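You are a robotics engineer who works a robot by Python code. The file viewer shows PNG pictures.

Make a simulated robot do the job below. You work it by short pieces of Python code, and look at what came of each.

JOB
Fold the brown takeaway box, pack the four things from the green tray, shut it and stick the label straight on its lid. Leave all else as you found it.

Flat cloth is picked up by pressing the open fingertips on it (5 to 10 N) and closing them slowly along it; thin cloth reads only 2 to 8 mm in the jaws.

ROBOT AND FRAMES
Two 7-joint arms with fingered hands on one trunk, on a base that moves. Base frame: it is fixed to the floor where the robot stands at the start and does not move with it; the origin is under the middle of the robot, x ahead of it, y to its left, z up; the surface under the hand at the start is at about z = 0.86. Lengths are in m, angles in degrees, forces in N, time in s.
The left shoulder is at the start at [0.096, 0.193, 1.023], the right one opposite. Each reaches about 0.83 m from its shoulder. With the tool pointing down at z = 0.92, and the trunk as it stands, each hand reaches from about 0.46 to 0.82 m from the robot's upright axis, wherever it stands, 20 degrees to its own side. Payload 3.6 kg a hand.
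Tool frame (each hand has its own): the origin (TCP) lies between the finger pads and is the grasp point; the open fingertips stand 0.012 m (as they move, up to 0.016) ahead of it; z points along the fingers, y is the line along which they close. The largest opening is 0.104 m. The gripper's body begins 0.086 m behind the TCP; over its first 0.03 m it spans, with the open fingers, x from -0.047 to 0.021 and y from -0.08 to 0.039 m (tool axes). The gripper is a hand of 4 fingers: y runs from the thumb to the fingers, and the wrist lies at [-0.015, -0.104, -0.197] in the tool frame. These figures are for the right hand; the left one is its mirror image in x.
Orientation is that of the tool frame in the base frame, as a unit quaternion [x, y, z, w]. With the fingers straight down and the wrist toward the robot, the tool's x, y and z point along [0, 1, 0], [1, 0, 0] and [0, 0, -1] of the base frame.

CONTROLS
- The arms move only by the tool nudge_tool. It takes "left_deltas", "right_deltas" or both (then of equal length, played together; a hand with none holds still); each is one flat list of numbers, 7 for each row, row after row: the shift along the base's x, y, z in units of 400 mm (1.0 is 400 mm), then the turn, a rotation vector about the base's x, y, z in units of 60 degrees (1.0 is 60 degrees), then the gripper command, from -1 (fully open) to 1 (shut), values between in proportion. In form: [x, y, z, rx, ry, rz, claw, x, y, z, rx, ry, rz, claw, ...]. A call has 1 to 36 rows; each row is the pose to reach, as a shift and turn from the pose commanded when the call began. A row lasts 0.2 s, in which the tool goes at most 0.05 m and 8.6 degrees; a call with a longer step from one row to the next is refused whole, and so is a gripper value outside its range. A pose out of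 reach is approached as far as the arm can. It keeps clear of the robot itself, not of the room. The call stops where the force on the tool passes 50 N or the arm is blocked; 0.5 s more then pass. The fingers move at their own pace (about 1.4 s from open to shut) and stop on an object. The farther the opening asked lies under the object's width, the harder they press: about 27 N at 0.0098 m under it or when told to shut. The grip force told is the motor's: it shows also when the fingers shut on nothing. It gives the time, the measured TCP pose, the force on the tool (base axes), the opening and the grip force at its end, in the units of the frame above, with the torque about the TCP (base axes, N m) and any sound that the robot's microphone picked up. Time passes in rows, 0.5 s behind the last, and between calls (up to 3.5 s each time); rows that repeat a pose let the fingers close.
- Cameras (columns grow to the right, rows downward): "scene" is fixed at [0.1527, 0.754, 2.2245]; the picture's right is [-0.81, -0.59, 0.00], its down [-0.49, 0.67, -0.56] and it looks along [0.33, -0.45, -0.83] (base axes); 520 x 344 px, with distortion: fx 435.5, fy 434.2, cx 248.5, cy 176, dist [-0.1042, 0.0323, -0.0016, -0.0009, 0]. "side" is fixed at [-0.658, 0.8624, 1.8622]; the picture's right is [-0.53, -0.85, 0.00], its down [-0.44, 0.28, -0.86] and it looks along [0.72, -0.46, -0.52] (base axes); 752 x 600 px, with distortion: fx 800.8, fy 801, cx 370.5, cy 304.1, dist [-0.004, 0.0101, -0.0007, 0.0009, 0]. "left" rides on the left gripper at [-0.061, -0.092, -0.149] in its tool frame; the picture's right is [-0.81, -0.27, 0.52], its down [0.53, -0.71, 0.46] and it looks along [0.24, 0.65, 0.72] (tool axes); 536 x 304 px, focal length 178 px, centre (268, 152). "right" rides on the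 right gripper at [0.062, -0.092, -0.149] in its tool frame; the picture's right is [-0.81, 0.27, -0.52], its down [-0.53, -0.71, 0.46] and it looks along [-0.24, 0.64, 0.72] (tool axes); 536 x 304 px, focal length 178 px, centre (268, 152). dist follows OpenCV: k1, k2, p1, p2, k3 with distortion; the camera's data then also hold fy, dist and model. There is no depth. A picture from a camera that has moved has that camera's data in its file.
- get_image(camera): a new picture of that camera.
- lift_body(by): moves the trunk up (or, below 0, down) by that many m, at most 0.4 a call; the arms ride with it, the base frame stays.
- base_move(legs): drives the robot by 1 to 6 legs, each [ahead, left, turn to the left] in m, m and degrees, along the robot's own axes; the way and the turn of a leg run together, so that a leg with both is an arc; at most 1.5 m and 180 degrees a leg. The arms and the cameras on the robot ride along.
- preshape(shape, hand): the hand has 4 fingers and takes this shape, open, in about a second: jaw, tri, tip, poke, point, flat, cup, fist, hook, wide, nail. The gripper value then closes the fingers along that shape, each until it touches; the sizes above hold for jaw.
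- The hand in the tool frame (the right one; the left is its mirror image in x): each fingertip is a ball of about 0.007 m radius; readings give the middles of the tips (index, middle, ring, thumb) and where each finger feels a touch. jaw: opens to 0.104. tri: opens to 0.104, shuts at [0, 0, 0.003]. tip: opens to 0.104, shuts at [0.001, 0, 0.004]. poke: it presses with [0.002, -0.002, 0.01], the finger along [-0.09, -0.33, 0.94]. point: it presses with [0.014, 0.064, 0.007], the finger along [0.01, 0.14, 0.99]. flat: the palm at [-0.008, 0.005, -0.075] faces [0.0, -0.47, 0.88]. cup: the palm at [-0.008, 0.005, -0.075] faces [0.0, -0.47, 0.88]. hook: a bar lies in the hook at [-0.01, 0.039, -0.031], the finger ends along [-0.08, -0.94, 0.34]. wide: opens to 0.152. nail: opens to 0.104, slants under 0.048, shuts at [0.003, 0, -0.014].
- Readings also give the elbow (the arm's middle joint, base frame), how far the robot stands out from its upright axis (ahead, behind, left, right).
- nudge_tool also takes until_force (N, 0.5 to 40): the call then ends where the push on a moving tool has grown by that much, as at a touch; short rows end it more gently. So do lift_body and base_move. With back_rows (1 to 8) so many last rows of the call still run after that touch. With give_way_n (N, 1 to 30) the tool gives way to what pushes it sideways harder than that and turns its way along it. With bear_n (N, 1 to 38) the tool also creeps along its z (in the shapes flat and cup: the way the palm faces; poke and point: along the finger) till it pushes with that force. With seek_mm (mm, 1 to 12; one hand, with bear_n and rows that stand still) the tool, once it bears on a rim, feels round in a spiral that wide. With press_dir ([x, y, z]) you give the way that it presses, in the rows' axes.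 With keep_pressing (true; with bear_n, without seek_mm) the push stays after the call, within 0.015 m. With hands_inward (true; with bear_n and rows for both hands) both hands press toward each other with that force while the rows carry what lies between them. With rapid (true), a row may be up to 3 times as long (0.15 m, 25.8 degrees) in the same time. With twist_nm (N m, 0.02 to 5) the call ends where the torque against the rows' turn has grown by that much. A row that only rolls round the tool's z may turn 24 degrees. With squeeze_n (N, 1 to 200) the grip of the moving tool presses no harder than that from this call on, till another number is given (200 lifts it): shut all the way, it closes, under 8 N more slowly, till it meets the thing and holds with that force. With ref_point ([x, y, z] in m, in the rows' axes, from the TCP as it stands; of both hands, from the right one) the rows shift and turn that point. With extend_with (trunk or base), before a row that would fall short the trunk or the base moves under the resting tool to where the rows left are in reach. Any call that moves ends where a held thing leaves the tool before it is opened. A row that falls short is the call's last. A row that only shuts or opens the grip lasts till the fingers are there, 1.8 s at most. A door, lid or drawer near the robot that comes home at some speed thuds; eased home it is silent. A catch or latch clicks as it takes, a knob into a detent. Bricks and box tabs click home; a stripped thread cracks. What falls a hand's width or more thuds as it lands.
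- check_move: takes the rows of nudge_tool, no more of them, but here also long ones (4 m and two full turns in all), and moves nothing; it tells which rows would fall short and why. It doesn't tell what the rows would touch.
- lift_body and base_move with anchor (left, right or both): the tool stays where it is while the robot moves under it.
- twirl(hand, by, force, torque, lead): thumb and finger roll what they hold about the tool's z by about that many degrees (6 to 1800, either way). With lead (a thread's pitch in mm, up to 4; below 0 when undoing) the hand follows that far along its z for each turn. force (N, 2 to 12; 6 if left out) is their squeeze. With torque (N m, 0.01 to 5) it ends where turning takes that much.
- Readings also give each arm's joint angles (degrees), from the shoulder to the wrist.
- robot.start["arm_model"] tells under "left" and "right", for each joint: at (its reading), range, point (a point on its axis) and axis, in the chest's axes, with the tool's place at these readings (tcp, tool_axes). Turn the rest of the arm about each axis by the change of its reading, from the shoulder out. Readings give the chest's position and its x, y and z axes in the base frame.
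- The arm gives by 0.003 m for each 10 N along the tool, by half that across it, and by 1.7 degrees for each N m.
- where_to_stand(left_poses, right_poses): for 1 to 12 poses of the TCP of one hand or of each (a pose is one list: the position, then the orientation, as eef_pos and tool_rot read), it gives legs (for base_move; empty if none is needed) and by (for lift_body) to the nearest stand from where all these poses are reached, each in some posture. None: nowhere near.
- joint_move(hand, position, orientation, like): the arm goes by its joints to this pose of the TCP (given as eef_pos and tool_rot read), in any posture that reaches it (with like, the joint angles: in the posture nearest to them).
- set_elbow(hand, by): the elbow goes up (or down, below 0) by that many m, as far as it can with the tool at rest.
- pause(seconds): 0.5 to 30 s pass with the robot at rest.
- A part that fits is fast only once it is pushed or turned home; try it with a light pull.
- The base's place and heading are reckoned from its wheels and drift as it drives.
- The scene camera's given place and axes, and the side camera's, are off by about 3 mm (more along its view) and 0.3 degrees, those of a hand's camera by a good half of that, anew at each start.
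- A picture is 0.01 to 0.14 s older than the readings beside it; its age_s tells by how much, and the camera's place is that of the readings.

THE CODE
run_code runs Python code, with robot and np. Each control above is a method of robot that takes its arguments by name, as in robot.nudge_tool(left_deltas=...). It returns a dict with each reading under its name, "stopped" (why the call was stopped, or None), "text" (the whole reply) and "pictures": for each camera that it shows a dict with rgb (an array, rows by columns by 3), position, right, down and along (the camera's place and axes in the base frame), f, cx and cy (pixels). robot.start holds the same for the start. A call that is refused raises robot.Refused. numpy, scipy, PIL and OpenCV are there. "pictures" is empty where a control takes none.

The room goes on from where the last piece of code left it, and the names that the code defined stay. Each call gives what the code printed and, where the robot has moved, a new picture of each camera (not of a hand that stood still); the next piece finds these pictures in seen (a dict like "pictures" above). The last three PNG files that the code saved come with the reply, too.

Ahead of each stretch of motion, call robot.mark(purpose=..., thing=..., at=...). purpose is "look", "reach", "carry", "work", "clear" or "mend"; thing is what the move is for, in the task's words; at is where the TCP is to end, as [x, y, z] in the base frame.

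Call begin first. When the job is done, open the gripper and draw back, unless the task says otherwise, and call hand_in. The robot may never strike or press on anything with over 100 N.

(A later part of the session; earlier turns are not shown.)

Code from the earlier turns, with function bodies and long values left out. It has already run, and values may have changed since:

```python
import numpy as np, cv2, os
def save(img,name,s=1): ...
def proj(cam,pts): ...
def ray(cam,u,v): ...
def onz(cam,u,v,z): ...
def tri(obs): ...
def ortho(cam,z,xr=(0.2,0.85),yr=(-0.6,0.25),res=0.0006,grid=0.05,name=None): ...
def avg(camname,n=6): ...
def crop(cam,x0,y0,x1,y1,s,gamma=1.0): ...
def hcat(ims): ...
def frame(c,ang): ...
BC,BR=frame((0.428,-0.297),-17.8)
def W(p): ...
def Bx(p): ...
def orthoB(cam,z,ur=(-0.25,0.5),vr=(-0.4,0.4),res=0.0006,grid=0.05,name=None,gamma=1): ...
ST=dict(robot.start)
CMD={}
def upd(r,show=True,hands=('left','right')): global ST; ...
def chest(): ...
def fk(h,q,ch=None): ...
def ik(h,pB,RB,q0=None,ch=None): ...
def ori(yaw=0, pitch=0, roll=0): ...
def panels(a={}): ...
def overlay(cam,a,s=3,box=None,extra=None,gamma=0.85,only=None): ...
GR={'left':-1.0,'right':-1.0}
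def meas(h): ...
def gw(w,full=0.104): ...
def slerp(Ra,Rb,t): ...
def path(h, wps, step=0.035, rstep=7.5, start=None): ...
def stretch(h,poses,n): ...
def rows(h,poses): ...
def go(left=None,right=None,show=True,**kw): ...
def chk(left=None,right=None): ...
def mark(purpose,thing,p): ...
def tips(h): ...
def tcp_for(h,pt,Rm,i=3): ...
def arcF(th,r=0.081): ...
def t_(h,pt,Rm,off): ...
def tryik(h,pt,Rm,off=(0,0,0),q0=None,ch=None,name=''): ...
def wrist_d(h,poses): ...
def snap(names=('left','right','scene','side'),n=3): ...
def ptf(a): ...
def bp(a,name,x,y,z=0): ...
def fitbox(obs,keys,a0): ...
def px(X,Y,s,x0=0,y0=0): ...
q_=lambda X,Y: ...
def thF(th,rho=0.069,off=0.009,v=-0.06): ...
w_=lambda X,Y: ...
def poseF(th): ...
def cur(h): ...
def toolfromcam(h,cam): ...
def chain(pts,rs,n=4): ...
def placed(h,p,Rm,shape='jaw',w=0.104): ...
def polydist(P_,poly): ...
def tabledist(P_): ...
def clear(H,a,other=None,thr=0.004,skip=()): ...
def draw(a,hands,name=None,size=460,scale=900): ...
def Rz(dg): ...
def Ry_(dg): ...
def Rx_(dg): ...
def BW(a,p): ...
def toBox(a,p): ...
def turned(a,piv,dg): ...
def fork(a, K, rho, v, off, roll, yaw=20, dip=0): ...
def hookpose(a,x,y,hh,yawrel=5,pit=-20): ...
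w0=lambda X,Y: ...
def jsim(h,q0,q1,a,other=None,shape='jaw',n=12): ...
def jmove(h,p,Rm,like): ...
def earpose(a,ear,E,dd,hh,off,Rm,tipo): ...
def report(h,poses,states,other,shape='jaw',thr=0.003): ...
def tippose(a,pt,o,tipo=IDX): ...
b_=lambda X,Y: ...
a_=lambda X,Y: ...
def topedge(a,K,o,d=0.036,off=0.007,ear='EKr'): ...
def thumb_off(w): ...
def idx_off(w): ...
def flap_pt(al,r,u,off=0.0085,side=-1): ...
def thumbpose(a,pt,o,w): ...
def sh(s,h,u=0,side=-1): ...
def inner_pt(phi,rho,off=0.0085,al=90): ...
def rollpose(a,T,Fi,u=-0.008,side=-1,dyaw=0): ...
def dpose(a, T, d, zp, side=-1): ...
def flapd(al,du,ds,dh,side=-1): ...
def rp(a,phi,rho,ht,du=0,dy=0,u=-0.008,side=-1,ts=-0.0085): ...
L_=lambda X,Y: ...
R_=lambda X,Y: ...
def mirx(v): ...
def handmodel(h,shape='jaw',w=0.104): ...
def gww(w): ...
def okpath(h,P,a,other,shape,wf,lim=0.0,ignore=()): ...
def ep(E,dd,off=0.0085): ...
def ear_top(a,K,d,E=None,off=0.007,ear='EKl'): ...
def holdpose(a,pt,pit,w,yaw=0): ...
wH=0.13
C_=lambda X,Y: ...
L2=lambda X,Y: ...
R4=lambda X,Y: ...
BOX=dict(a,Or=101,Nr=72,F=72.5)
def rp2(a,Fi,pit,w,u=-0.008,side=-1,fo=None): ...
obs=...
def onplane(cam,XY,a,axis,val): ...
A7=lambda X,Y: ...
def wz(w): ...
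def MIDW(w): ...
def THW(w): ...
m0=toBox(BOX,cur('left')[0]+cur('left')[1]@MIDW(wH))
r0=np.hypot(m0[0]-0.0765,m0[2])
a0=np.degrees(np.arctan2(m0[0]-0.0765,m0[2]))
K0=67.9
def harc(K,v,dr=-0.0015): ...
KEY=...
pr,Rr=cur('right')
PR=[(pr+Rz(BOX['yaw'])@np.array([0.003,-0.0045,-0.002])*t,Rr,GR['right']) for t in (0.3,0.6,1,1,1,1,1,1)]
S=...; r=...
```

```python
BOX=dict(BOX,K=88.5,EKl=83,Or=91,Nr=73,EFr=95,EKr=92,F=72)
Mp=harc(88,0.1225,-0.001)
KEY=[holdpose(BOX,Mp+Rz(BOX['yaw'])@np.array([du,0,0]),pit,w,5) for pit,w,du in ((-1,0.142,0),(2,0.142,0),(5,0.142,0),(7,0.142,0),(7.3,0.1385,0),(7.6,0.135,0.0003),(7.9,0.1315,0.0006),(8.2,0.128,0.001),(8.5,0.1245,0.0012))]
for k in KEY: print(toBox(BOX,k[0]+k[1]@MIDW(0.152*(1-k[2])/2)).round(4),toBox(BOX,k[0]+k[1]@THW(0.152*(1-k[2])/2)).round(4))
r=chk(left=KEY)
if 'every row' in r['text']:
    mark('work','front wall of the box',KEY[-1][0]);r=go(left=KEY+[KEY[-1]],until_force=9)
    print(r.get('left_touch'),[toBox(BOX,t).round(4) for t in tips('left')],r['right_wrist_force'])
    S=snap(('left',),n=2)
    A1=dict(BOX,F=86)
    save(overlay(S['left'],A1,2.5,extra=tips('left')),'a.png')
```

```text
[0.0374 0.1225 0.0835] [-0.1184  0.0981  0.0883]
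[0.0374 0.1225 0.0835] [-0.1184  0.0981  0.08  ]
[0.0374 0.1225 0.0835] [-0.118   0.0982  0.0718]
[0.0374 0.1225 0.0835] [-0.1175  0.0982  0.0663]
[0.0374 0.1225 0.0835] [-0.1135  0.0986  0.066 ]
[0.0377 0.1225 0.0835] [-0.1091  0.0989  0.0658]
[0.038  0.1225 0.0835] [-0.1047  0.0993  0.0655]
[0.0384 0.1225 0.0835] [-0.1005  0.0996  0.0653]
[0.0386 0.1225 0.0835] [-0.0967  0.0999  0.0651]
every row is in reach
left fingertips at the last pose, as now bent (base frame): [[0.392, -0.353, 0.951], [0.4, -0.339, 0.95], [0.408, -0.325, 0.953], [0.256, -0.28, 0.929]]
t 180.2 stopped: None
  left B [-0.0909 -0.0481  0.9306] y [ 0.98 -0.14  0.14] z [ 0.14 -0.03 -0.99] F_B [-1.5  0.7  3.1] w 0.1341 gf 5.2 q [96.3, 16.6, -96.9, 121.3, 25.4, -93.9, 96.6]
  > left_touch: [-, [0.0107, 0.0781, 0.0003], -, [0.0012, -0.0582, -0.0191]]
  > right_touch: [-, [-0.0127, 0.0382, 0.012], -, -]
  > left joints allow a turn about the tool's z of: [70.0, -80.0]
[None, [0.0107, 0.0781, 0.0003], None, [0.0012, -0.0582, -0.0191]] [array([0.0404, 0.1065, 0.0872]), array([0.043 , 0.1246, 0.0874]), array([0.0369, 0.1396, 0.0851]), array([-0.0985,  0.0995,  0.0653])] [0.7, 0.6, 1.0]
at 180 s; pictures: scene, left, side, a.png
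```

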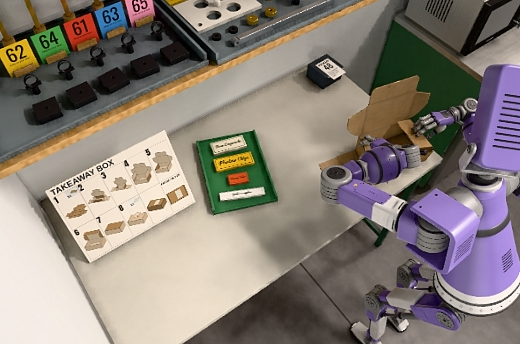

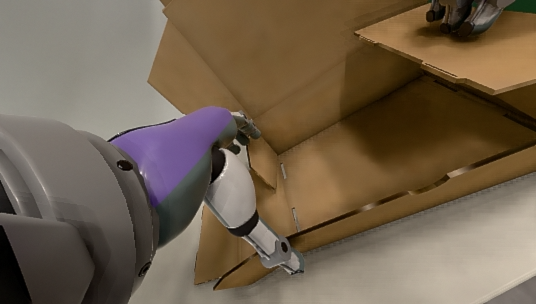

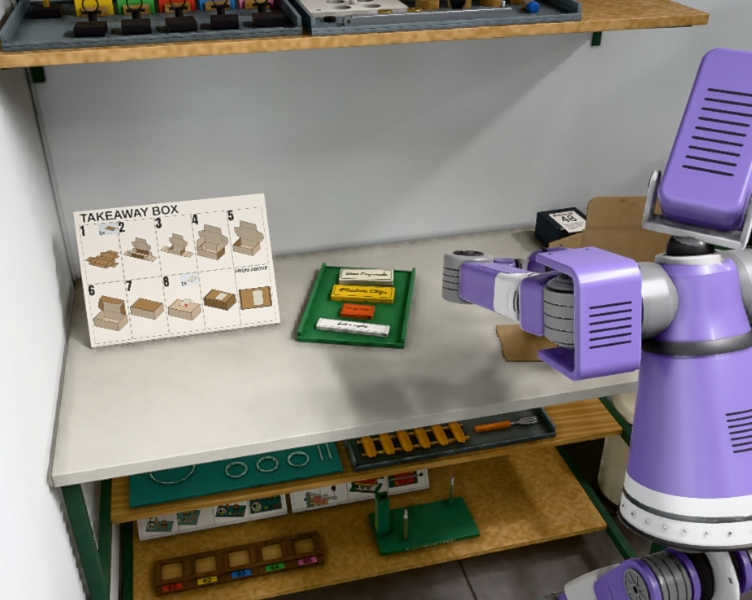

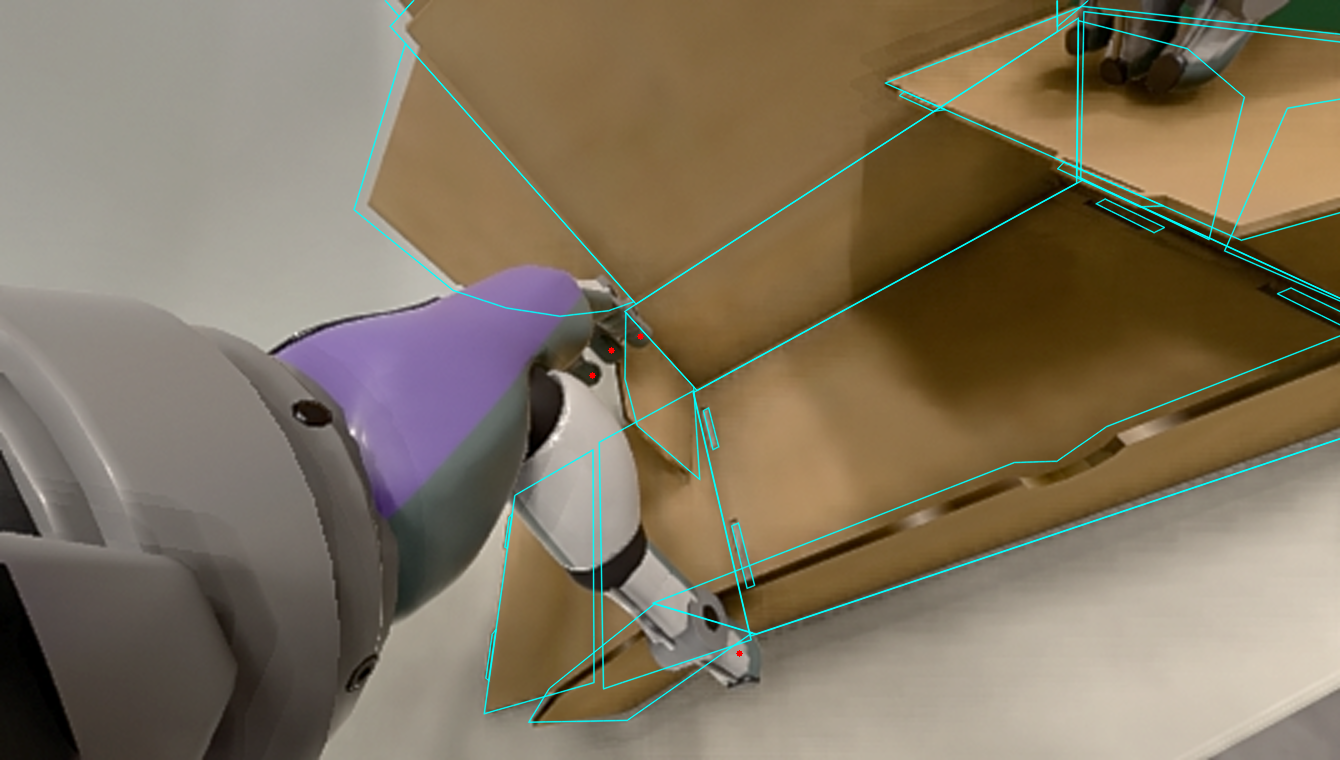

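```python
S=snap(('left',),n=4)
save(crop(S['left'],130,0,536,304,3.5,0.75),'a.png')
print([toBox(BOX,t).round(4) for t in tips('right')])
```

```text
[array([-0.0146, -0.0814,  0.1083]), array([ 0.0024, -0.0819,  0.1075]), array([ 0.0198, -0.0839,  0.1117]), array([-0.0108, -0.1366,  0.0515])]
at 180 s; pictures: a.png
```

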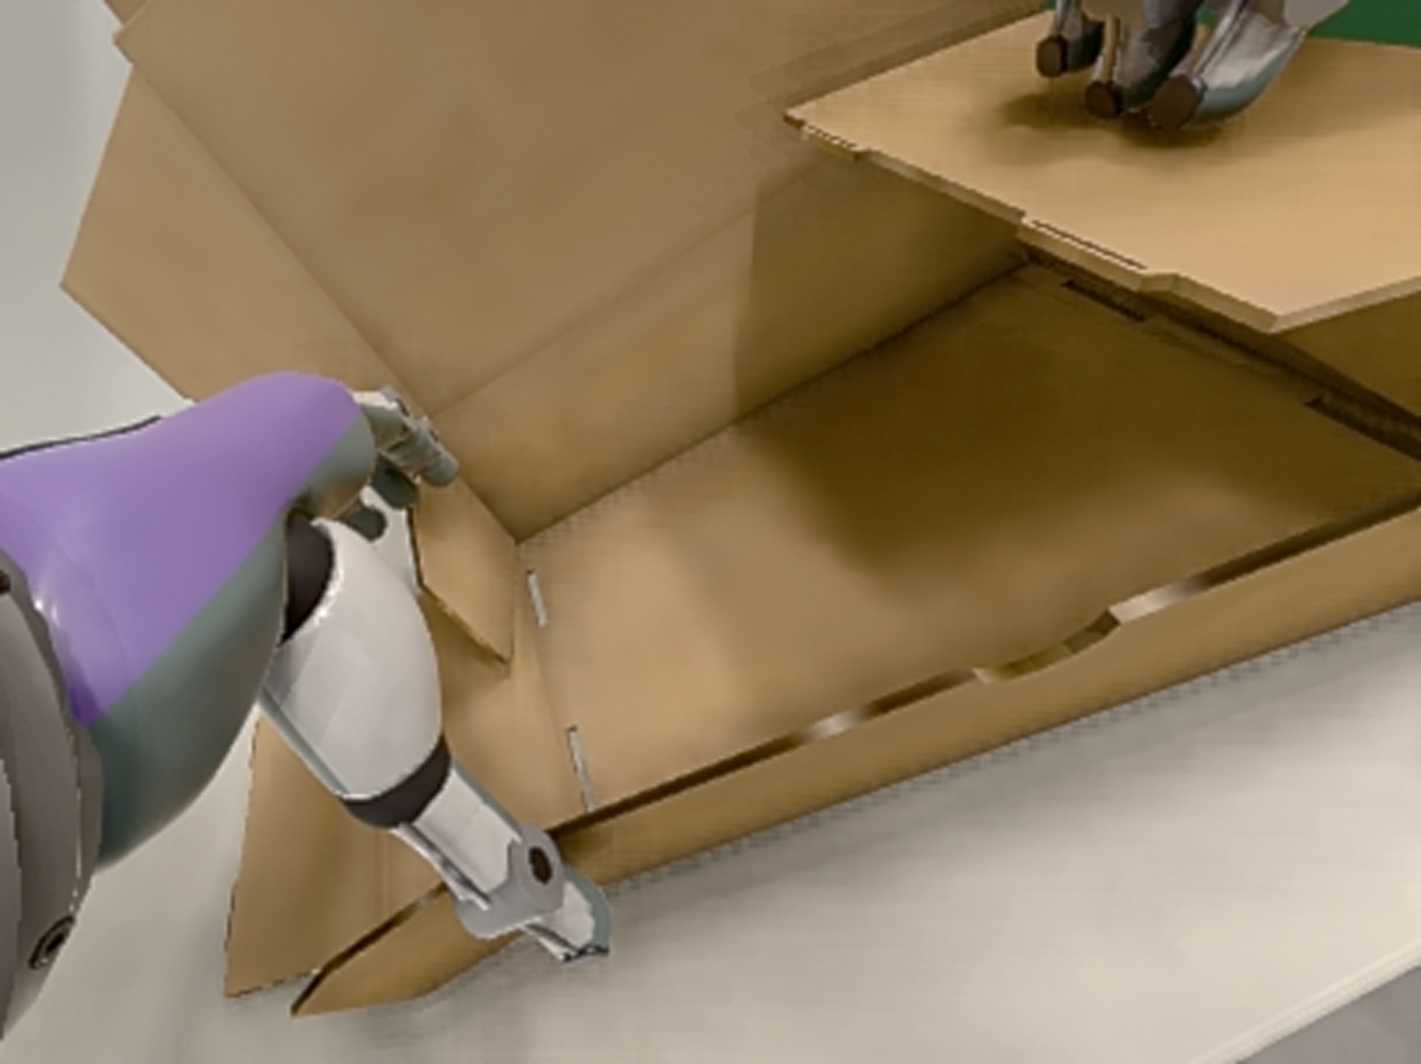

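```python
A_=lambda X,Y:px(X,Y,3.5,130,0);c=S['left']
obs=[(c,'floor',(.0765,.118),A_(519,542)),(c,'floor',(.057,.115),A_(531,571)),(c,'floor',(.025,.115),A_(544,626)),(c,'floor',(-.025,.115),A_(573,729)),
(c,'floor',(.057,-.115),A_(1068,283)),(c,'floor',(.025,-.115),A_(1142,318)),(c,'floor',(-.025,-.115),A_(1315,402)),(c,'Nl',(-.071,.29),A_(226,996)),
(c,'L',(.308,.11),A_(114,42)),(c,'Wl',(.277,.181),A_(62,287)),(c,'F',(-.158,.012),A_(978,675)),(c,'F',(-.158,-.012),A_(1112,613)),
(c,'Nr',(.071,-.29),A_(785,117)),(c,'Nr',(-.071,-.29),A_(1277,325)),(c,'EKl',(.081,.19),A_(507,670))]
a=fitbox(obs,['u','v','yaw','K','EKl','F','Or','Nr'],dict(BOX,F=84))
save(overlay(c,a,3.5,(130,0,536,304),gamma=0.75),'a.png')
for e,s,K in (('EFr',-1,0),('EKr',1,0)): print(e,toBox(a,bp(dict(a,EFr=90,EKr=90),e,s*.1505,-.168)).round(4))
```

```text
{'u': -0.0834, 'v': -0.1576, 'yaw': -12.6576, 'K': 84.0124, 'EKl': 79.9793, 'F': 80.7241, 'Or': 87.5404, 'Nr': 78.6168} res [-0.9  1.1 -0.7  0.2 -0.5 -0.2 -0.9  0.2 -0.3 -0.8  1.3  0.1  0.1 -0.8 -1.2  0.9 -0.7 -0.8 -1.4 -2.  -3.6 -0.3  3.1 -0.1  0.2  0.5 -0.1 -0.4 -0.5 -1.7]
EFr [-0.0391 -0.118   0.0811]
EKr [ 0.0345 -0.118   0.0788]
at 180 s; pictures: a.png
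```

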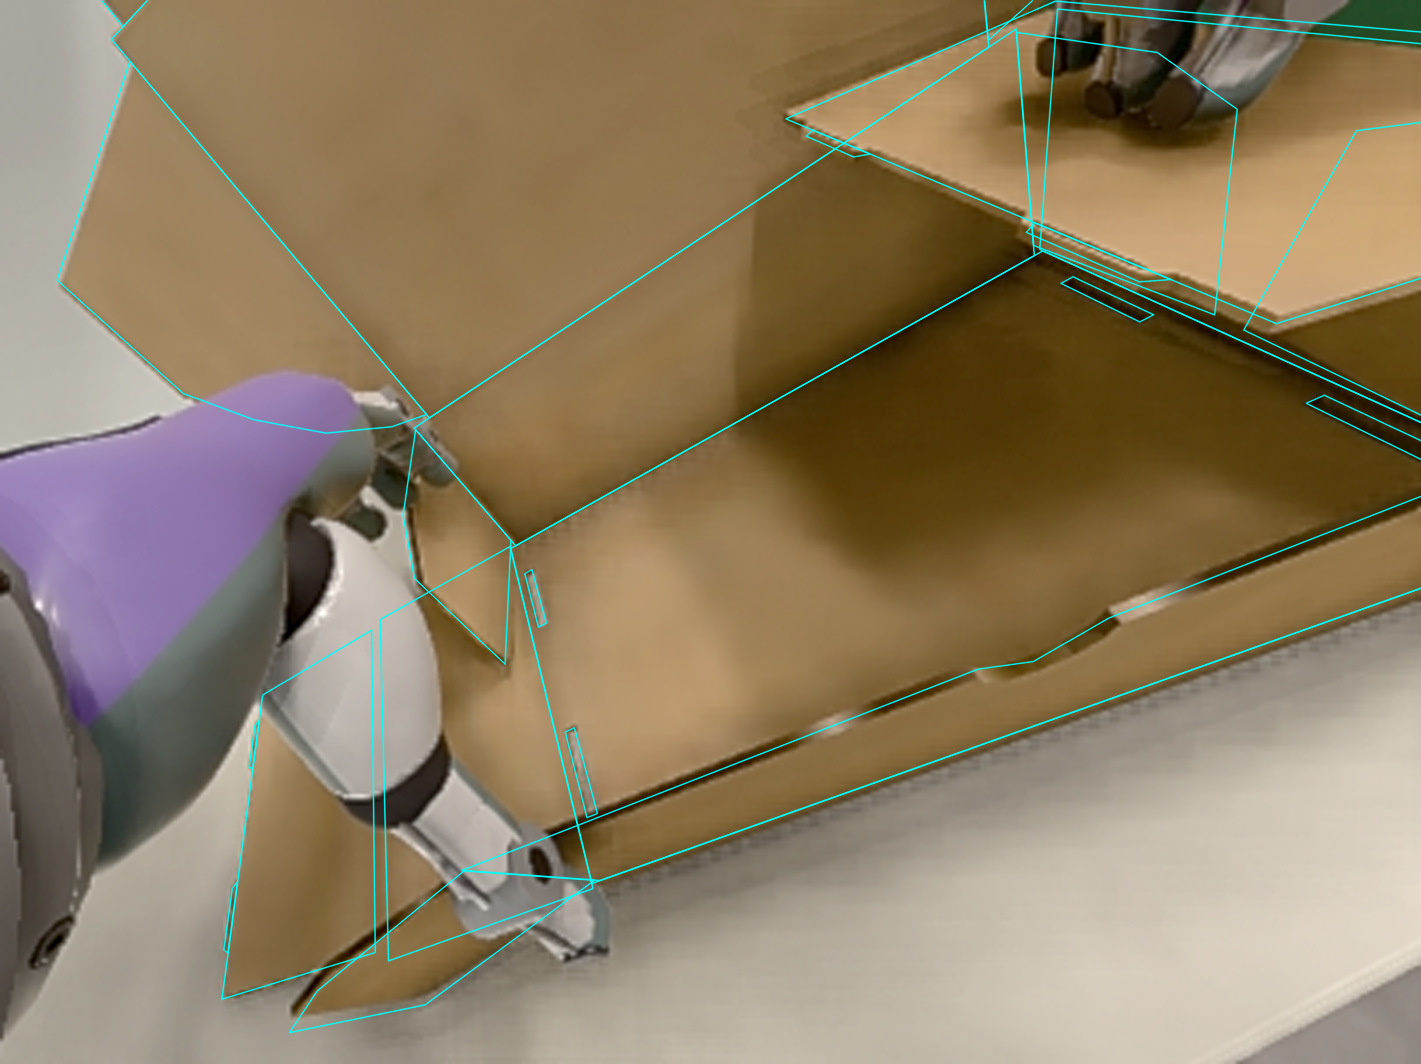

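```python
BOX=dict(a,K=87,F=86,EKr=90,EFr=90)
pl,Rl=cur('left')
PL=[(pl+np.array([0,0,0.0006]),Rl,gww(0.1205)),(pl+np.array([0,0,0.0012]),Rl,gww(0.1165))]
mark('work','front and back wall of the box',PL[-1][0]);r=go(left=PL)
print(r.get('left_touch'),[toBox(BOX,t).round(4) for t in tips('left')])
S=snap(('left',),n=2)
save(overlay(S['left'],BOX,3.5,(130,0,536,304),gamma=0.75),'a.png')
RO=((88,0.04,0.055),(104,0.04,0.058),(120,0.04,0.058),(135,0.041,0.056),(150,0.045,0.047),(165,0.052,0.035),(178,0.057,0.027))
KEY=[rp(BOX,ph,rho,ht,u=-0.010,ts=-0.0095) for ph,rho,ht in RO]
HL=placed('left',*meas('left'),'wide',0.125)
q=None
for k,(ph,_,_) in zip(KEY,RO):
    q=tryik('right',k[0],k[1],q0=q,name=str(ph));w=0.104*(1-k[2])/2
    print('    w %.3f'%w,clear(placed('right',k[0],k[1],'jaw',w),dict(BOX,Or=90,Nr=ph),HL,thr=0.002))
r=chk(right=path('right',KEY,step=0.012,rstep=6))
```

```text
t 181.2 stopped: None
  left B [-0.09   -0.0487  0.9326] y [ 0.98 -0.14  0.15] z [ 0.14 -0.03 -0.99] F_B [-0.5  1.   3.8] w 0.129 gf 8.1 q [96.3, 16.5, -96.9, 121.3, 25.1, -94.1, 96.7]
  > left_touch: [-, [0.0113, 0.0761, 0.0022], -, [0.0003, -0.0566, -0.018]]
  > right_touch: [-, [-0.0127, 0.038, 0.0109], -, -]
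  > left joints allow a turn about the tool's z of: [70.0, -80.0]
[None, [0.0113, 0.0761, 0.0022], None, [0.0003, -0.0566, -0.018]] [array([0.0374, 0.1041, 0.0863]), array([0.0403, 0.1217, 0.0882]), array([0.0335, 0.1374, 0.0854]), array([-0.0959,  0.0994,  0.0646])]
88 [ 23.  45.  12.  91. 119. -88. -80.] err 0.0 elbow [-0.43 -0.4   1.  ] wrist [-0.15 -0.46  1.03]
    w 0.053 ['idx-Nr -1', 'mid-Nr -1', 'ring-Nr -1', 'thumb-Or 1']
104 [ 23.  53.   6.  98. 115. -80. -74.] err 0.0 elbow [-0.43 -0.43  1.04] wrist [-0.14 -0.44  1.06]
    w 0.046 ['idx-Nr -1', 'mid-Nr -1', 'ring-Nr -1', 'thumb-Or 1']
120 [ 25.  60.  -1. 103. 109. -76. -68.] err 0.0 elbow [-0.42 -0.45  1.06] wrist [-0.14 -0.41  1.09]
    w 0.041 ['idx-Nr -1', 'mid-Nr -1', 'ring-Nr -1', 'thumb-Or 1']
135 [ 31.  64.  -9. 107. 103. -73. -62.] err 0.0 elbow [-0.41 -0.46  1.09] wrist [-0.13 -0.39  1.1 ]
    w 0.035 ['idx-Nr -1', 'mid-Nr -1', 'ring-Nr -1', 'thumb-Or 1']
150 [ 33.  66. -15. 107. 101. -72. -60.] err 0.0 elbow [-0.41 -0.46  1.09] wrist [-0.13 -0.38  1.1 ]
    w 0.030 ['idx-Nr -1', 'mid-Nr -1', 'ring-Nr -1', 'thumb-Or 1']
165 [ 35.  67. -19. 107.  99. -70. -60.] err 0.0 elbow [-0.4  -0.46  1.1 ] wrist [-0.13 -0.37  1.09]
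    w 0.022 ['idx-Nr -0', 'mid-Nr -0', 'ring-Nr -0', 'thumb-Or 1']
178 [ 37.  68. -22. 107.  98. -69. -59.] err 0.0 elbow [-0.4  -0.46  1.1 ] wrist [-0.13 -0.37  1.09]
    w 0.011 ['idx-Nr -0', 'mid-Nr -0', 'ring-Nr -0', 'thumb-Or 1']
every row is in reach
right fingertips at the last pose, as now bent (base frame): [[0.247, -0.482, 0.885], [0.261, -0.49, 0.885], [0.277, -0.498, 0.889], [0.212, -0.553, 0.888]]
at 182 s; pictures: scene, left, side, a.png
```

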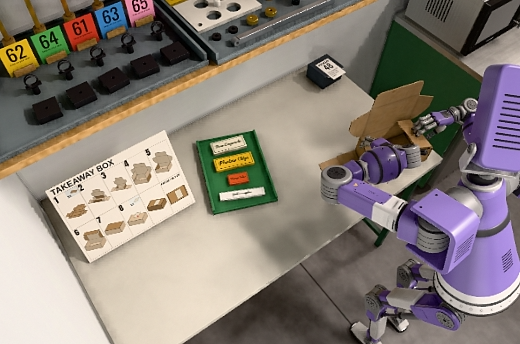

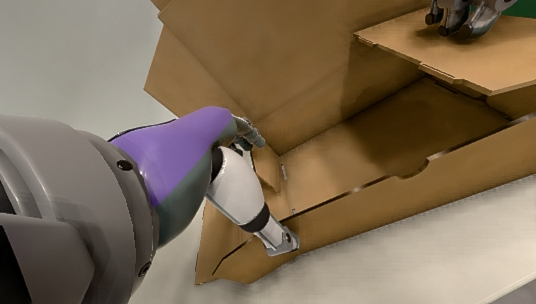

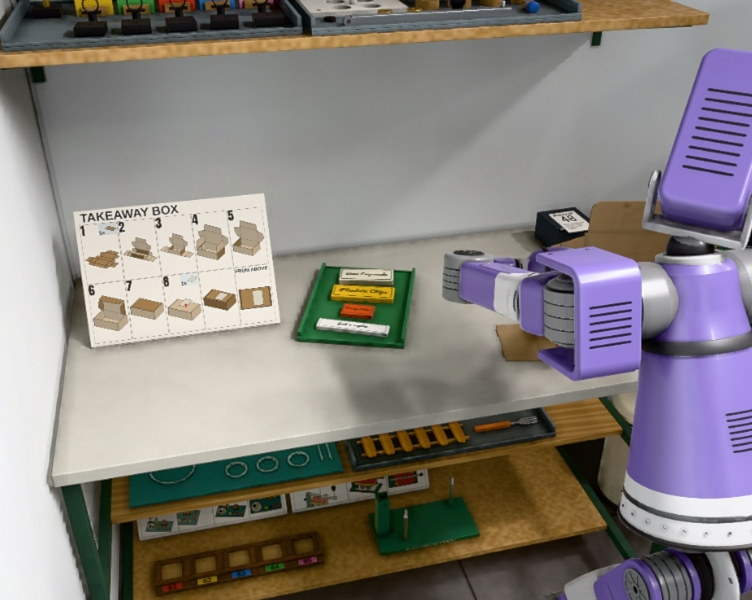

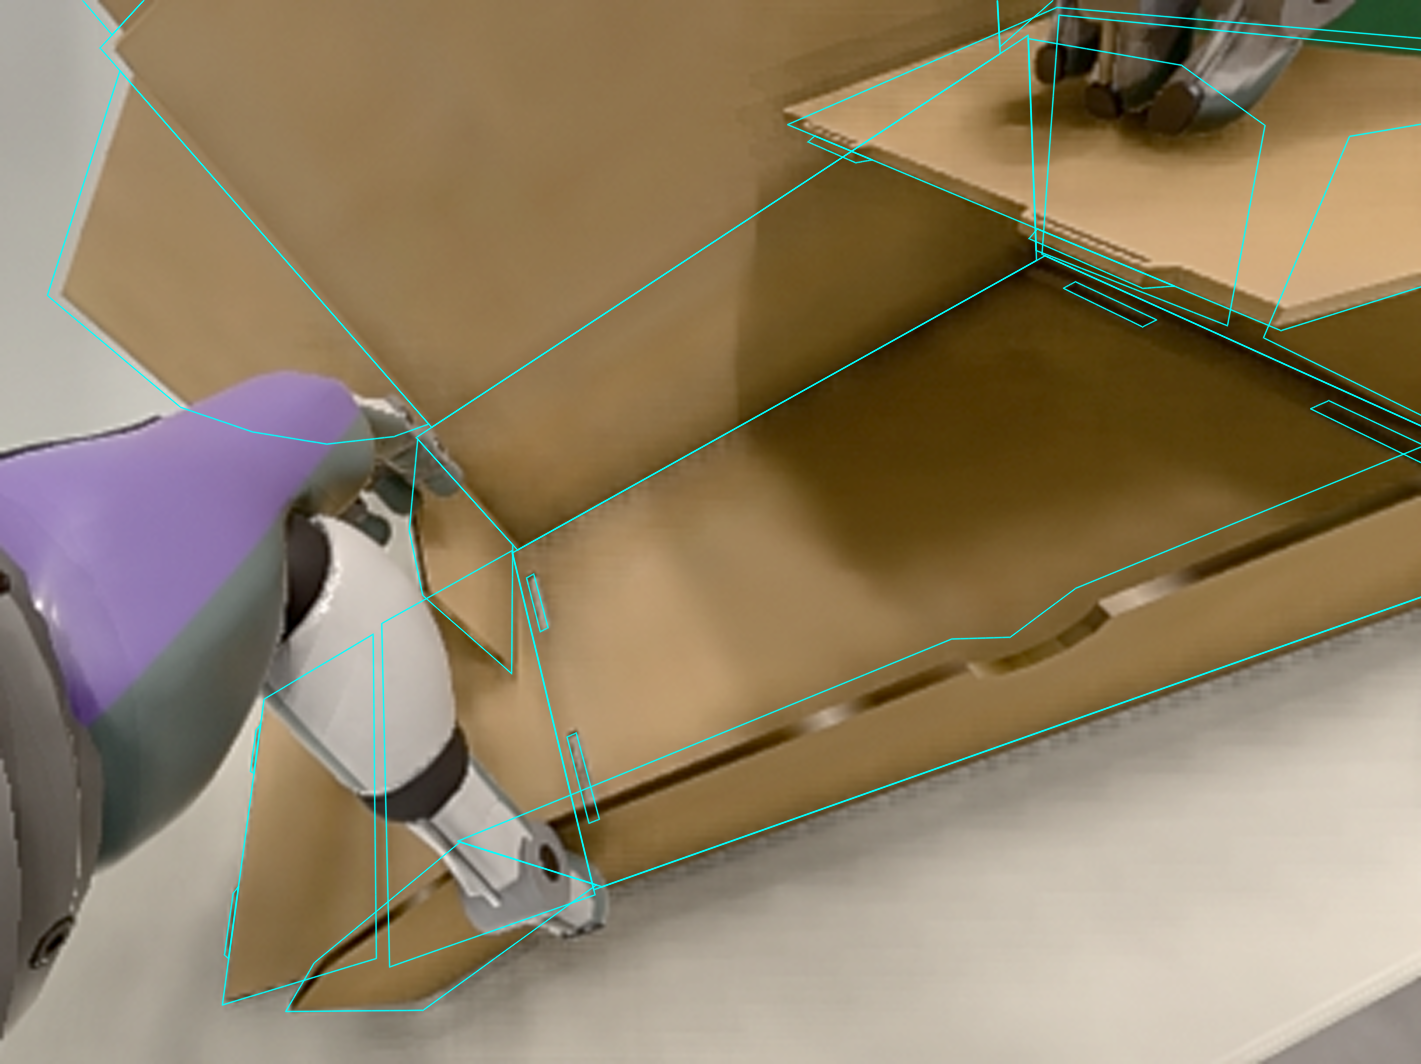

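```python
BOX=dict(BOX,K=85,F=82.5)
P=path('right',KEY,step=0.012,rstep=6)
mark('work','right inner wall of the box',P[-1][0]);r=go(right=P+[P[-1]],until_force=14,squeeze_n=15)
print(r.get('right_touch'),[toBox(BOX,t).round(4) for t in tips('right')],r['left_wrist_force'],r.get('left_touch'))
S=snap(('left','right'),n=2)
A1=dict(BOX,Or=90,Nr=178)
save(overlay(S['left'],A1,3.5,(130,0,536,304),gamma=0.75),'a.png');save(crop(S['left'],380,0,536,170,7,0.7),'b.png');save(overlay(S['right'],A1,2.5),'c.png')
```

```text
t 184.8 stopped: stopped in row 11 (left hand): the held thing left the tool; the commanded pose is now the measured one
  right B [-0.1154 -0.2607  0.9195] y [0.22 0.97 0.09] z [ 0.02  0.09 -1.  ] F_B [-0.6 -0.2  0.6] w 0.0293 gf 11.3 q [30.4, 45.7, 6.3, 106.6, 87.8, -93.7, -59.5]
  > left_touch: [-, [0.0143, 0.0686, 0.0083], -, -]
  > right_touch: [[0.0059, 0.0149, 0.006], [-0.012, 0.0149, 0.0053], -, [0.0008, -0.011, 0.0016]]
  > right joints allow a turn about the tool's z of: [120.0, -140.0]
  > stopped in row 11 (left hand): the held thing left the tool; the commanded pose is now the measured one
[[0.0059, 0.0149, 0.006], [-0.012, 0.0149, 0.0053], None, [0.0008, -0.011, 0.0016]] [array([-0.0141, -0.0858,  0.0566]), array([ 0.0022, -0.0875,  0.0581]), array([ 0.0196, -0.0882,  0.0609]), array([-0.0082, -0.1247,  0.0547])] [-0.3, 0.8, 1.7] [None, [0.0143, 0.0686, 0.0083], None, None]
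at 185 s; pictures: scene, right, left, side, a.png, b.png, c.png
```

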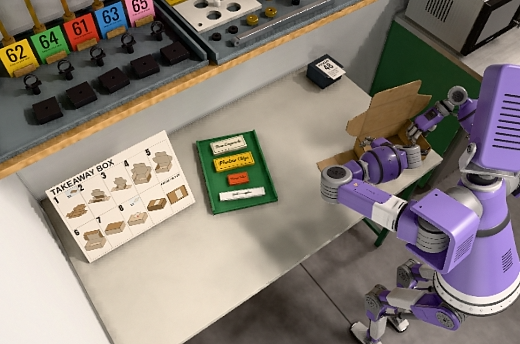

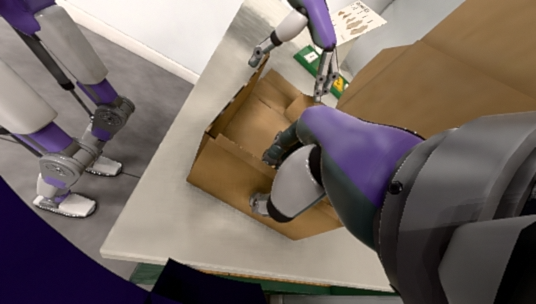

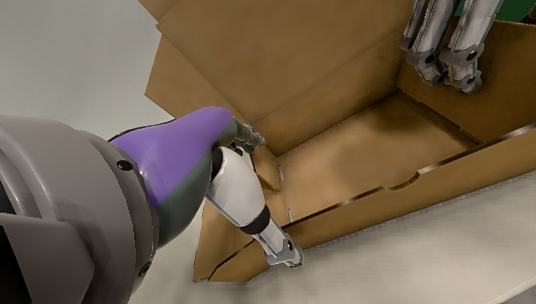

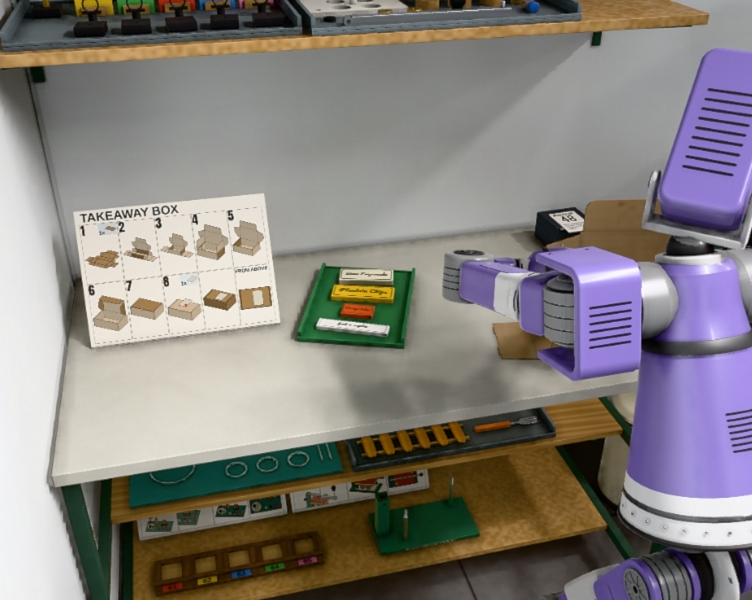

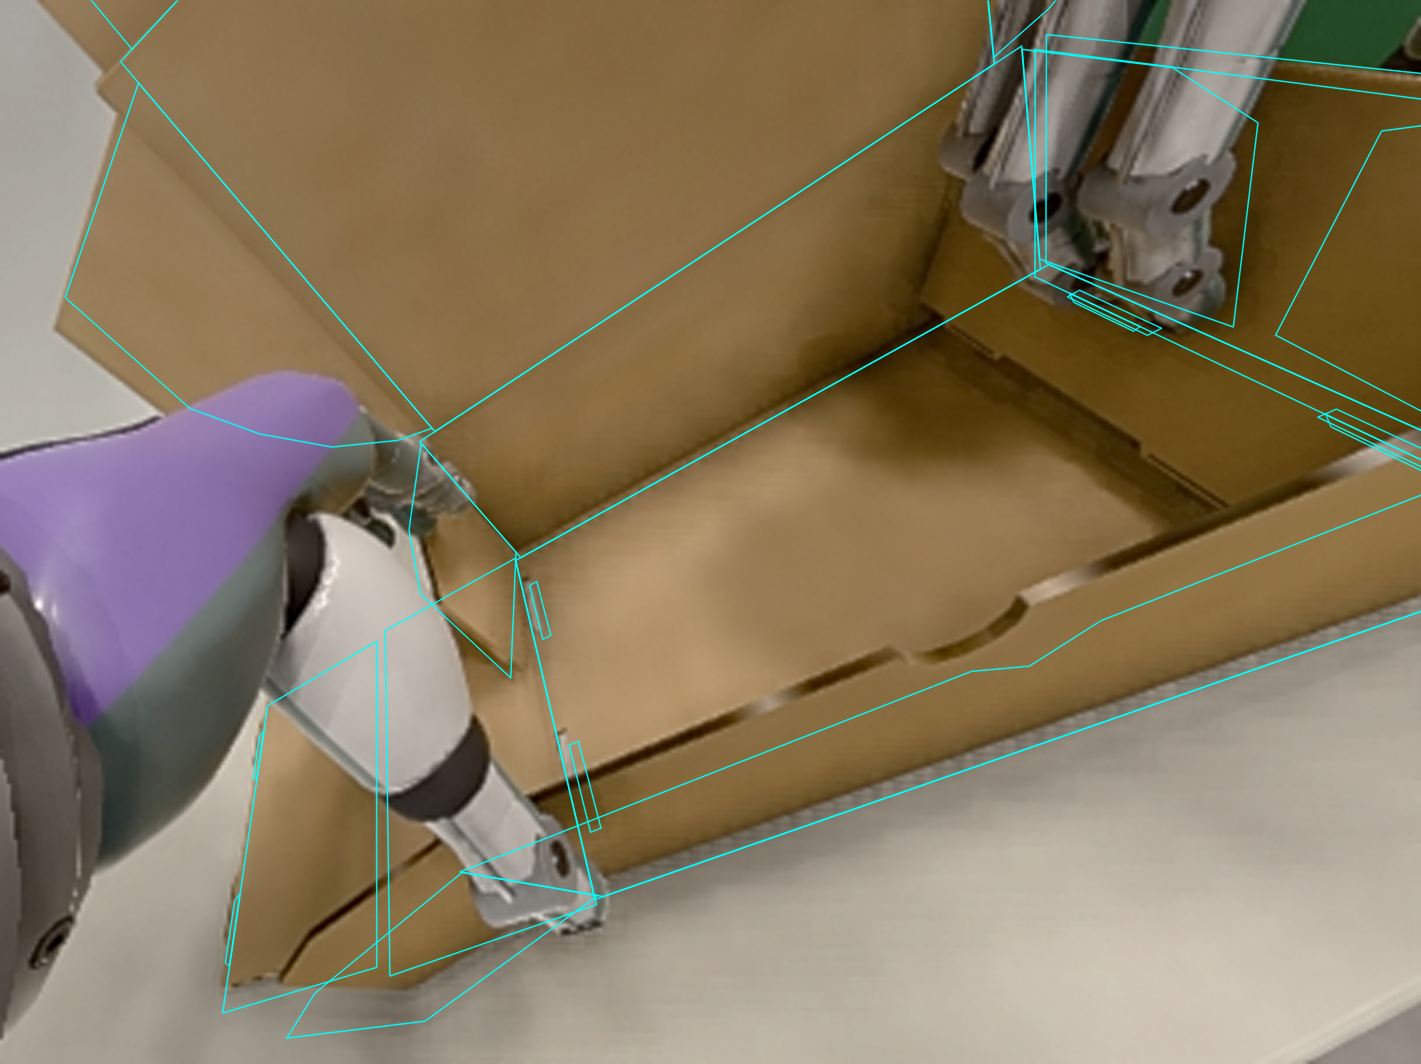

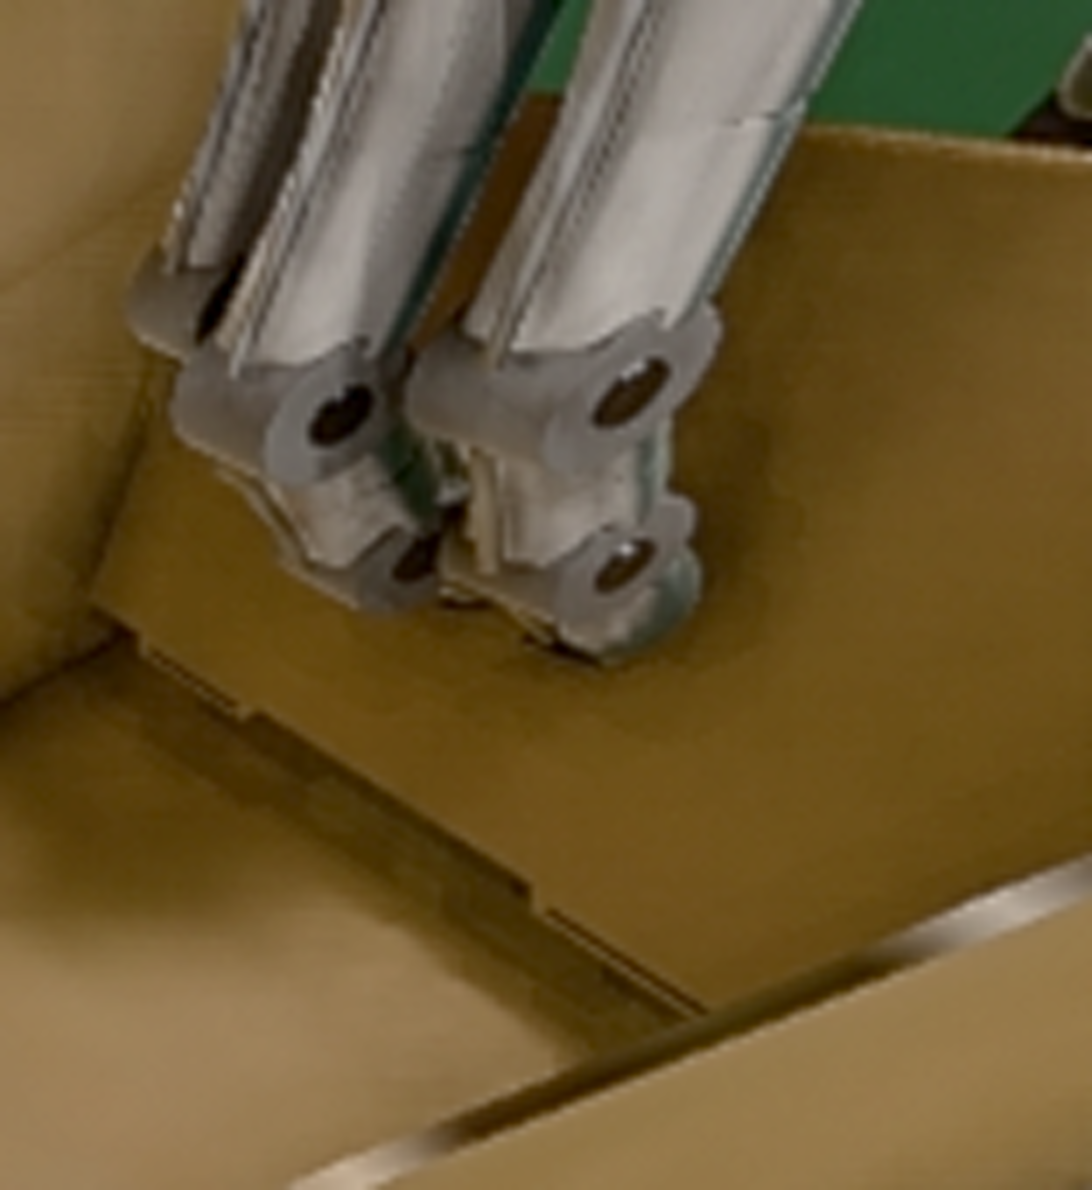

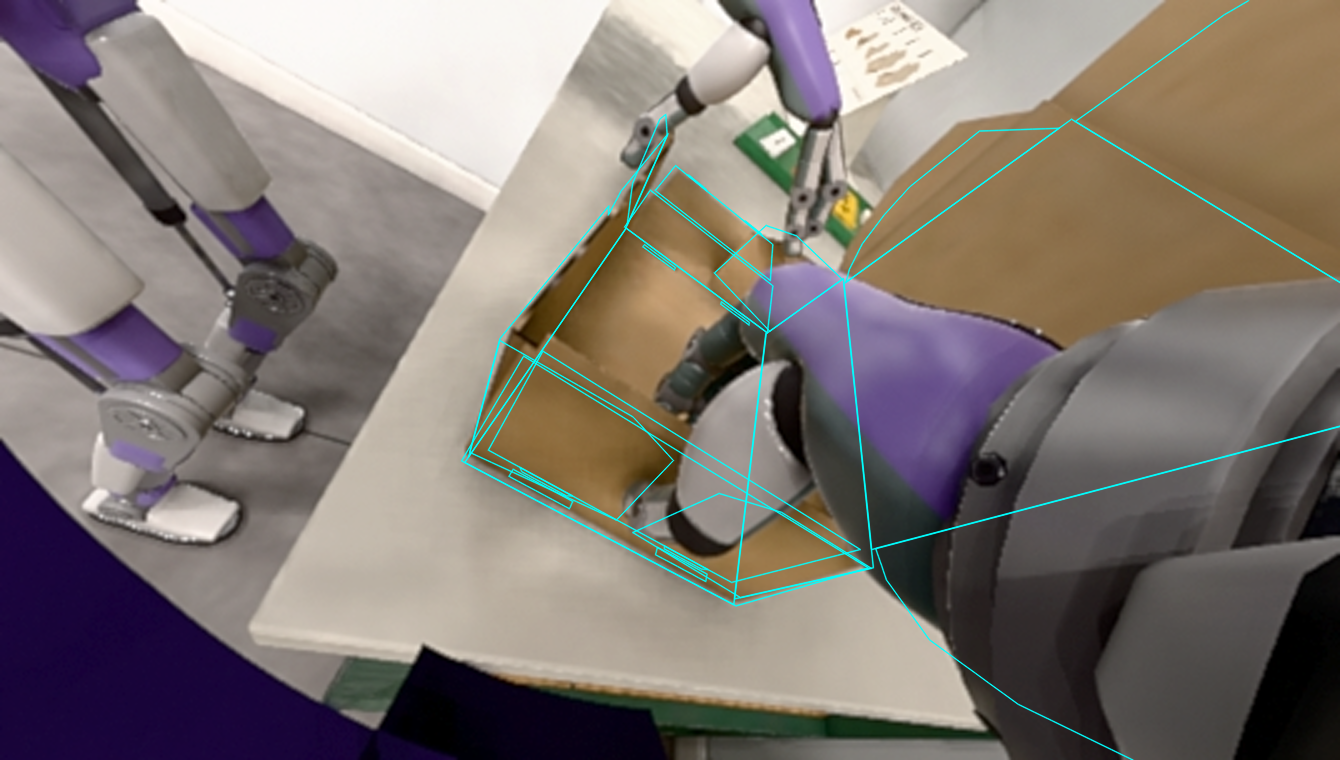

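```python
CMD.clear()
A_=lambda X,Y:px(X,Y,3.5,130,0);c=S['left'];cr=S['right']
save(crop(cr,170,40,370,260,6,0.75),'a.png')
obs=[(c,'floor',(.0765,.118),A_(512,549)),(c,'floor',(.057,.115),A_(525,580)),(c,'floor',(-.025,.115),A_(561,732)),(c,'Nl',(-.071,.29),A_(227,986)),
(c,'L',(.308,.11),A_(95,88)),(c,'Wl',(.277,.181),A_(54,329)),(c,'F',(-.158,.012),A_(897,652)),(c,'F',(-.158,-.012),A_(1022,597)),
(c,'Nr',(.071,-.29),A_(920,302)),(c,'Nr',(-.027,-.29),A_(1142,443)),(cr,'Or',(-.078,-.121),L2(467,452)),(cr,'Or',(.078,-.121),L2(738,598)),(cr,'Or',(-.078,-.204),L2(510,340))]
a=fitbox(obs,['u','v','yaw','K','F','Or','Nr'],dict(BOX,Or=90,Nr=155))
save(overlay(c,a,3.5,(130,0,536,304),gamma=0.75),'b.png');save(overlay(cr,a,4,(150,20,430,260),gamma=0.75),'c.png')
print([toBox(a,t).round(4) for t in tips('right')],[toBox(a,t).round(4) for t in tips('left')],GR,ST['right_grip_width'],ST['left_grip_width'])
```

```text
{'u': -0.0808, 'v': -0.1539, 'yaw': -14.6253, 'K': 92.0565, 'F': 87.1534, 'Or': 85.222, 'Nr': 146.7822} res [ 1.2  0.6  0.6 -0.8 -0.6  0.8 -2.9 -0.9 -2.2 -3.7 -3.5 -2.6 -2.7 -0.3  2.5 -0.2 -0.5  0.1  0.2  4.3 -0.7 -2.4 -2.1  1.1  2.3  4.8]
[array([-0.0126, -0.0905,  0.0566]), array([ 0.0037, -0.0917,  0.0581]), array([ 0.0211, -0.0917,  0.0609]), array([-0.0054, -0.1291,  0.0547])] [array([0.0294, 0.0989, 0.0835]), array([0.0285, 0.1158, 0.0841]), array([0.0274, 0.1325, 0.0879]), array([-0.0986,  0.0912,  0.0652])] {'left': -0.5328947368421053, 'right': 0.7886673426711996} 0.0293 0.1131
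at 185 s; pictures: a.png, b.png, c.png
```

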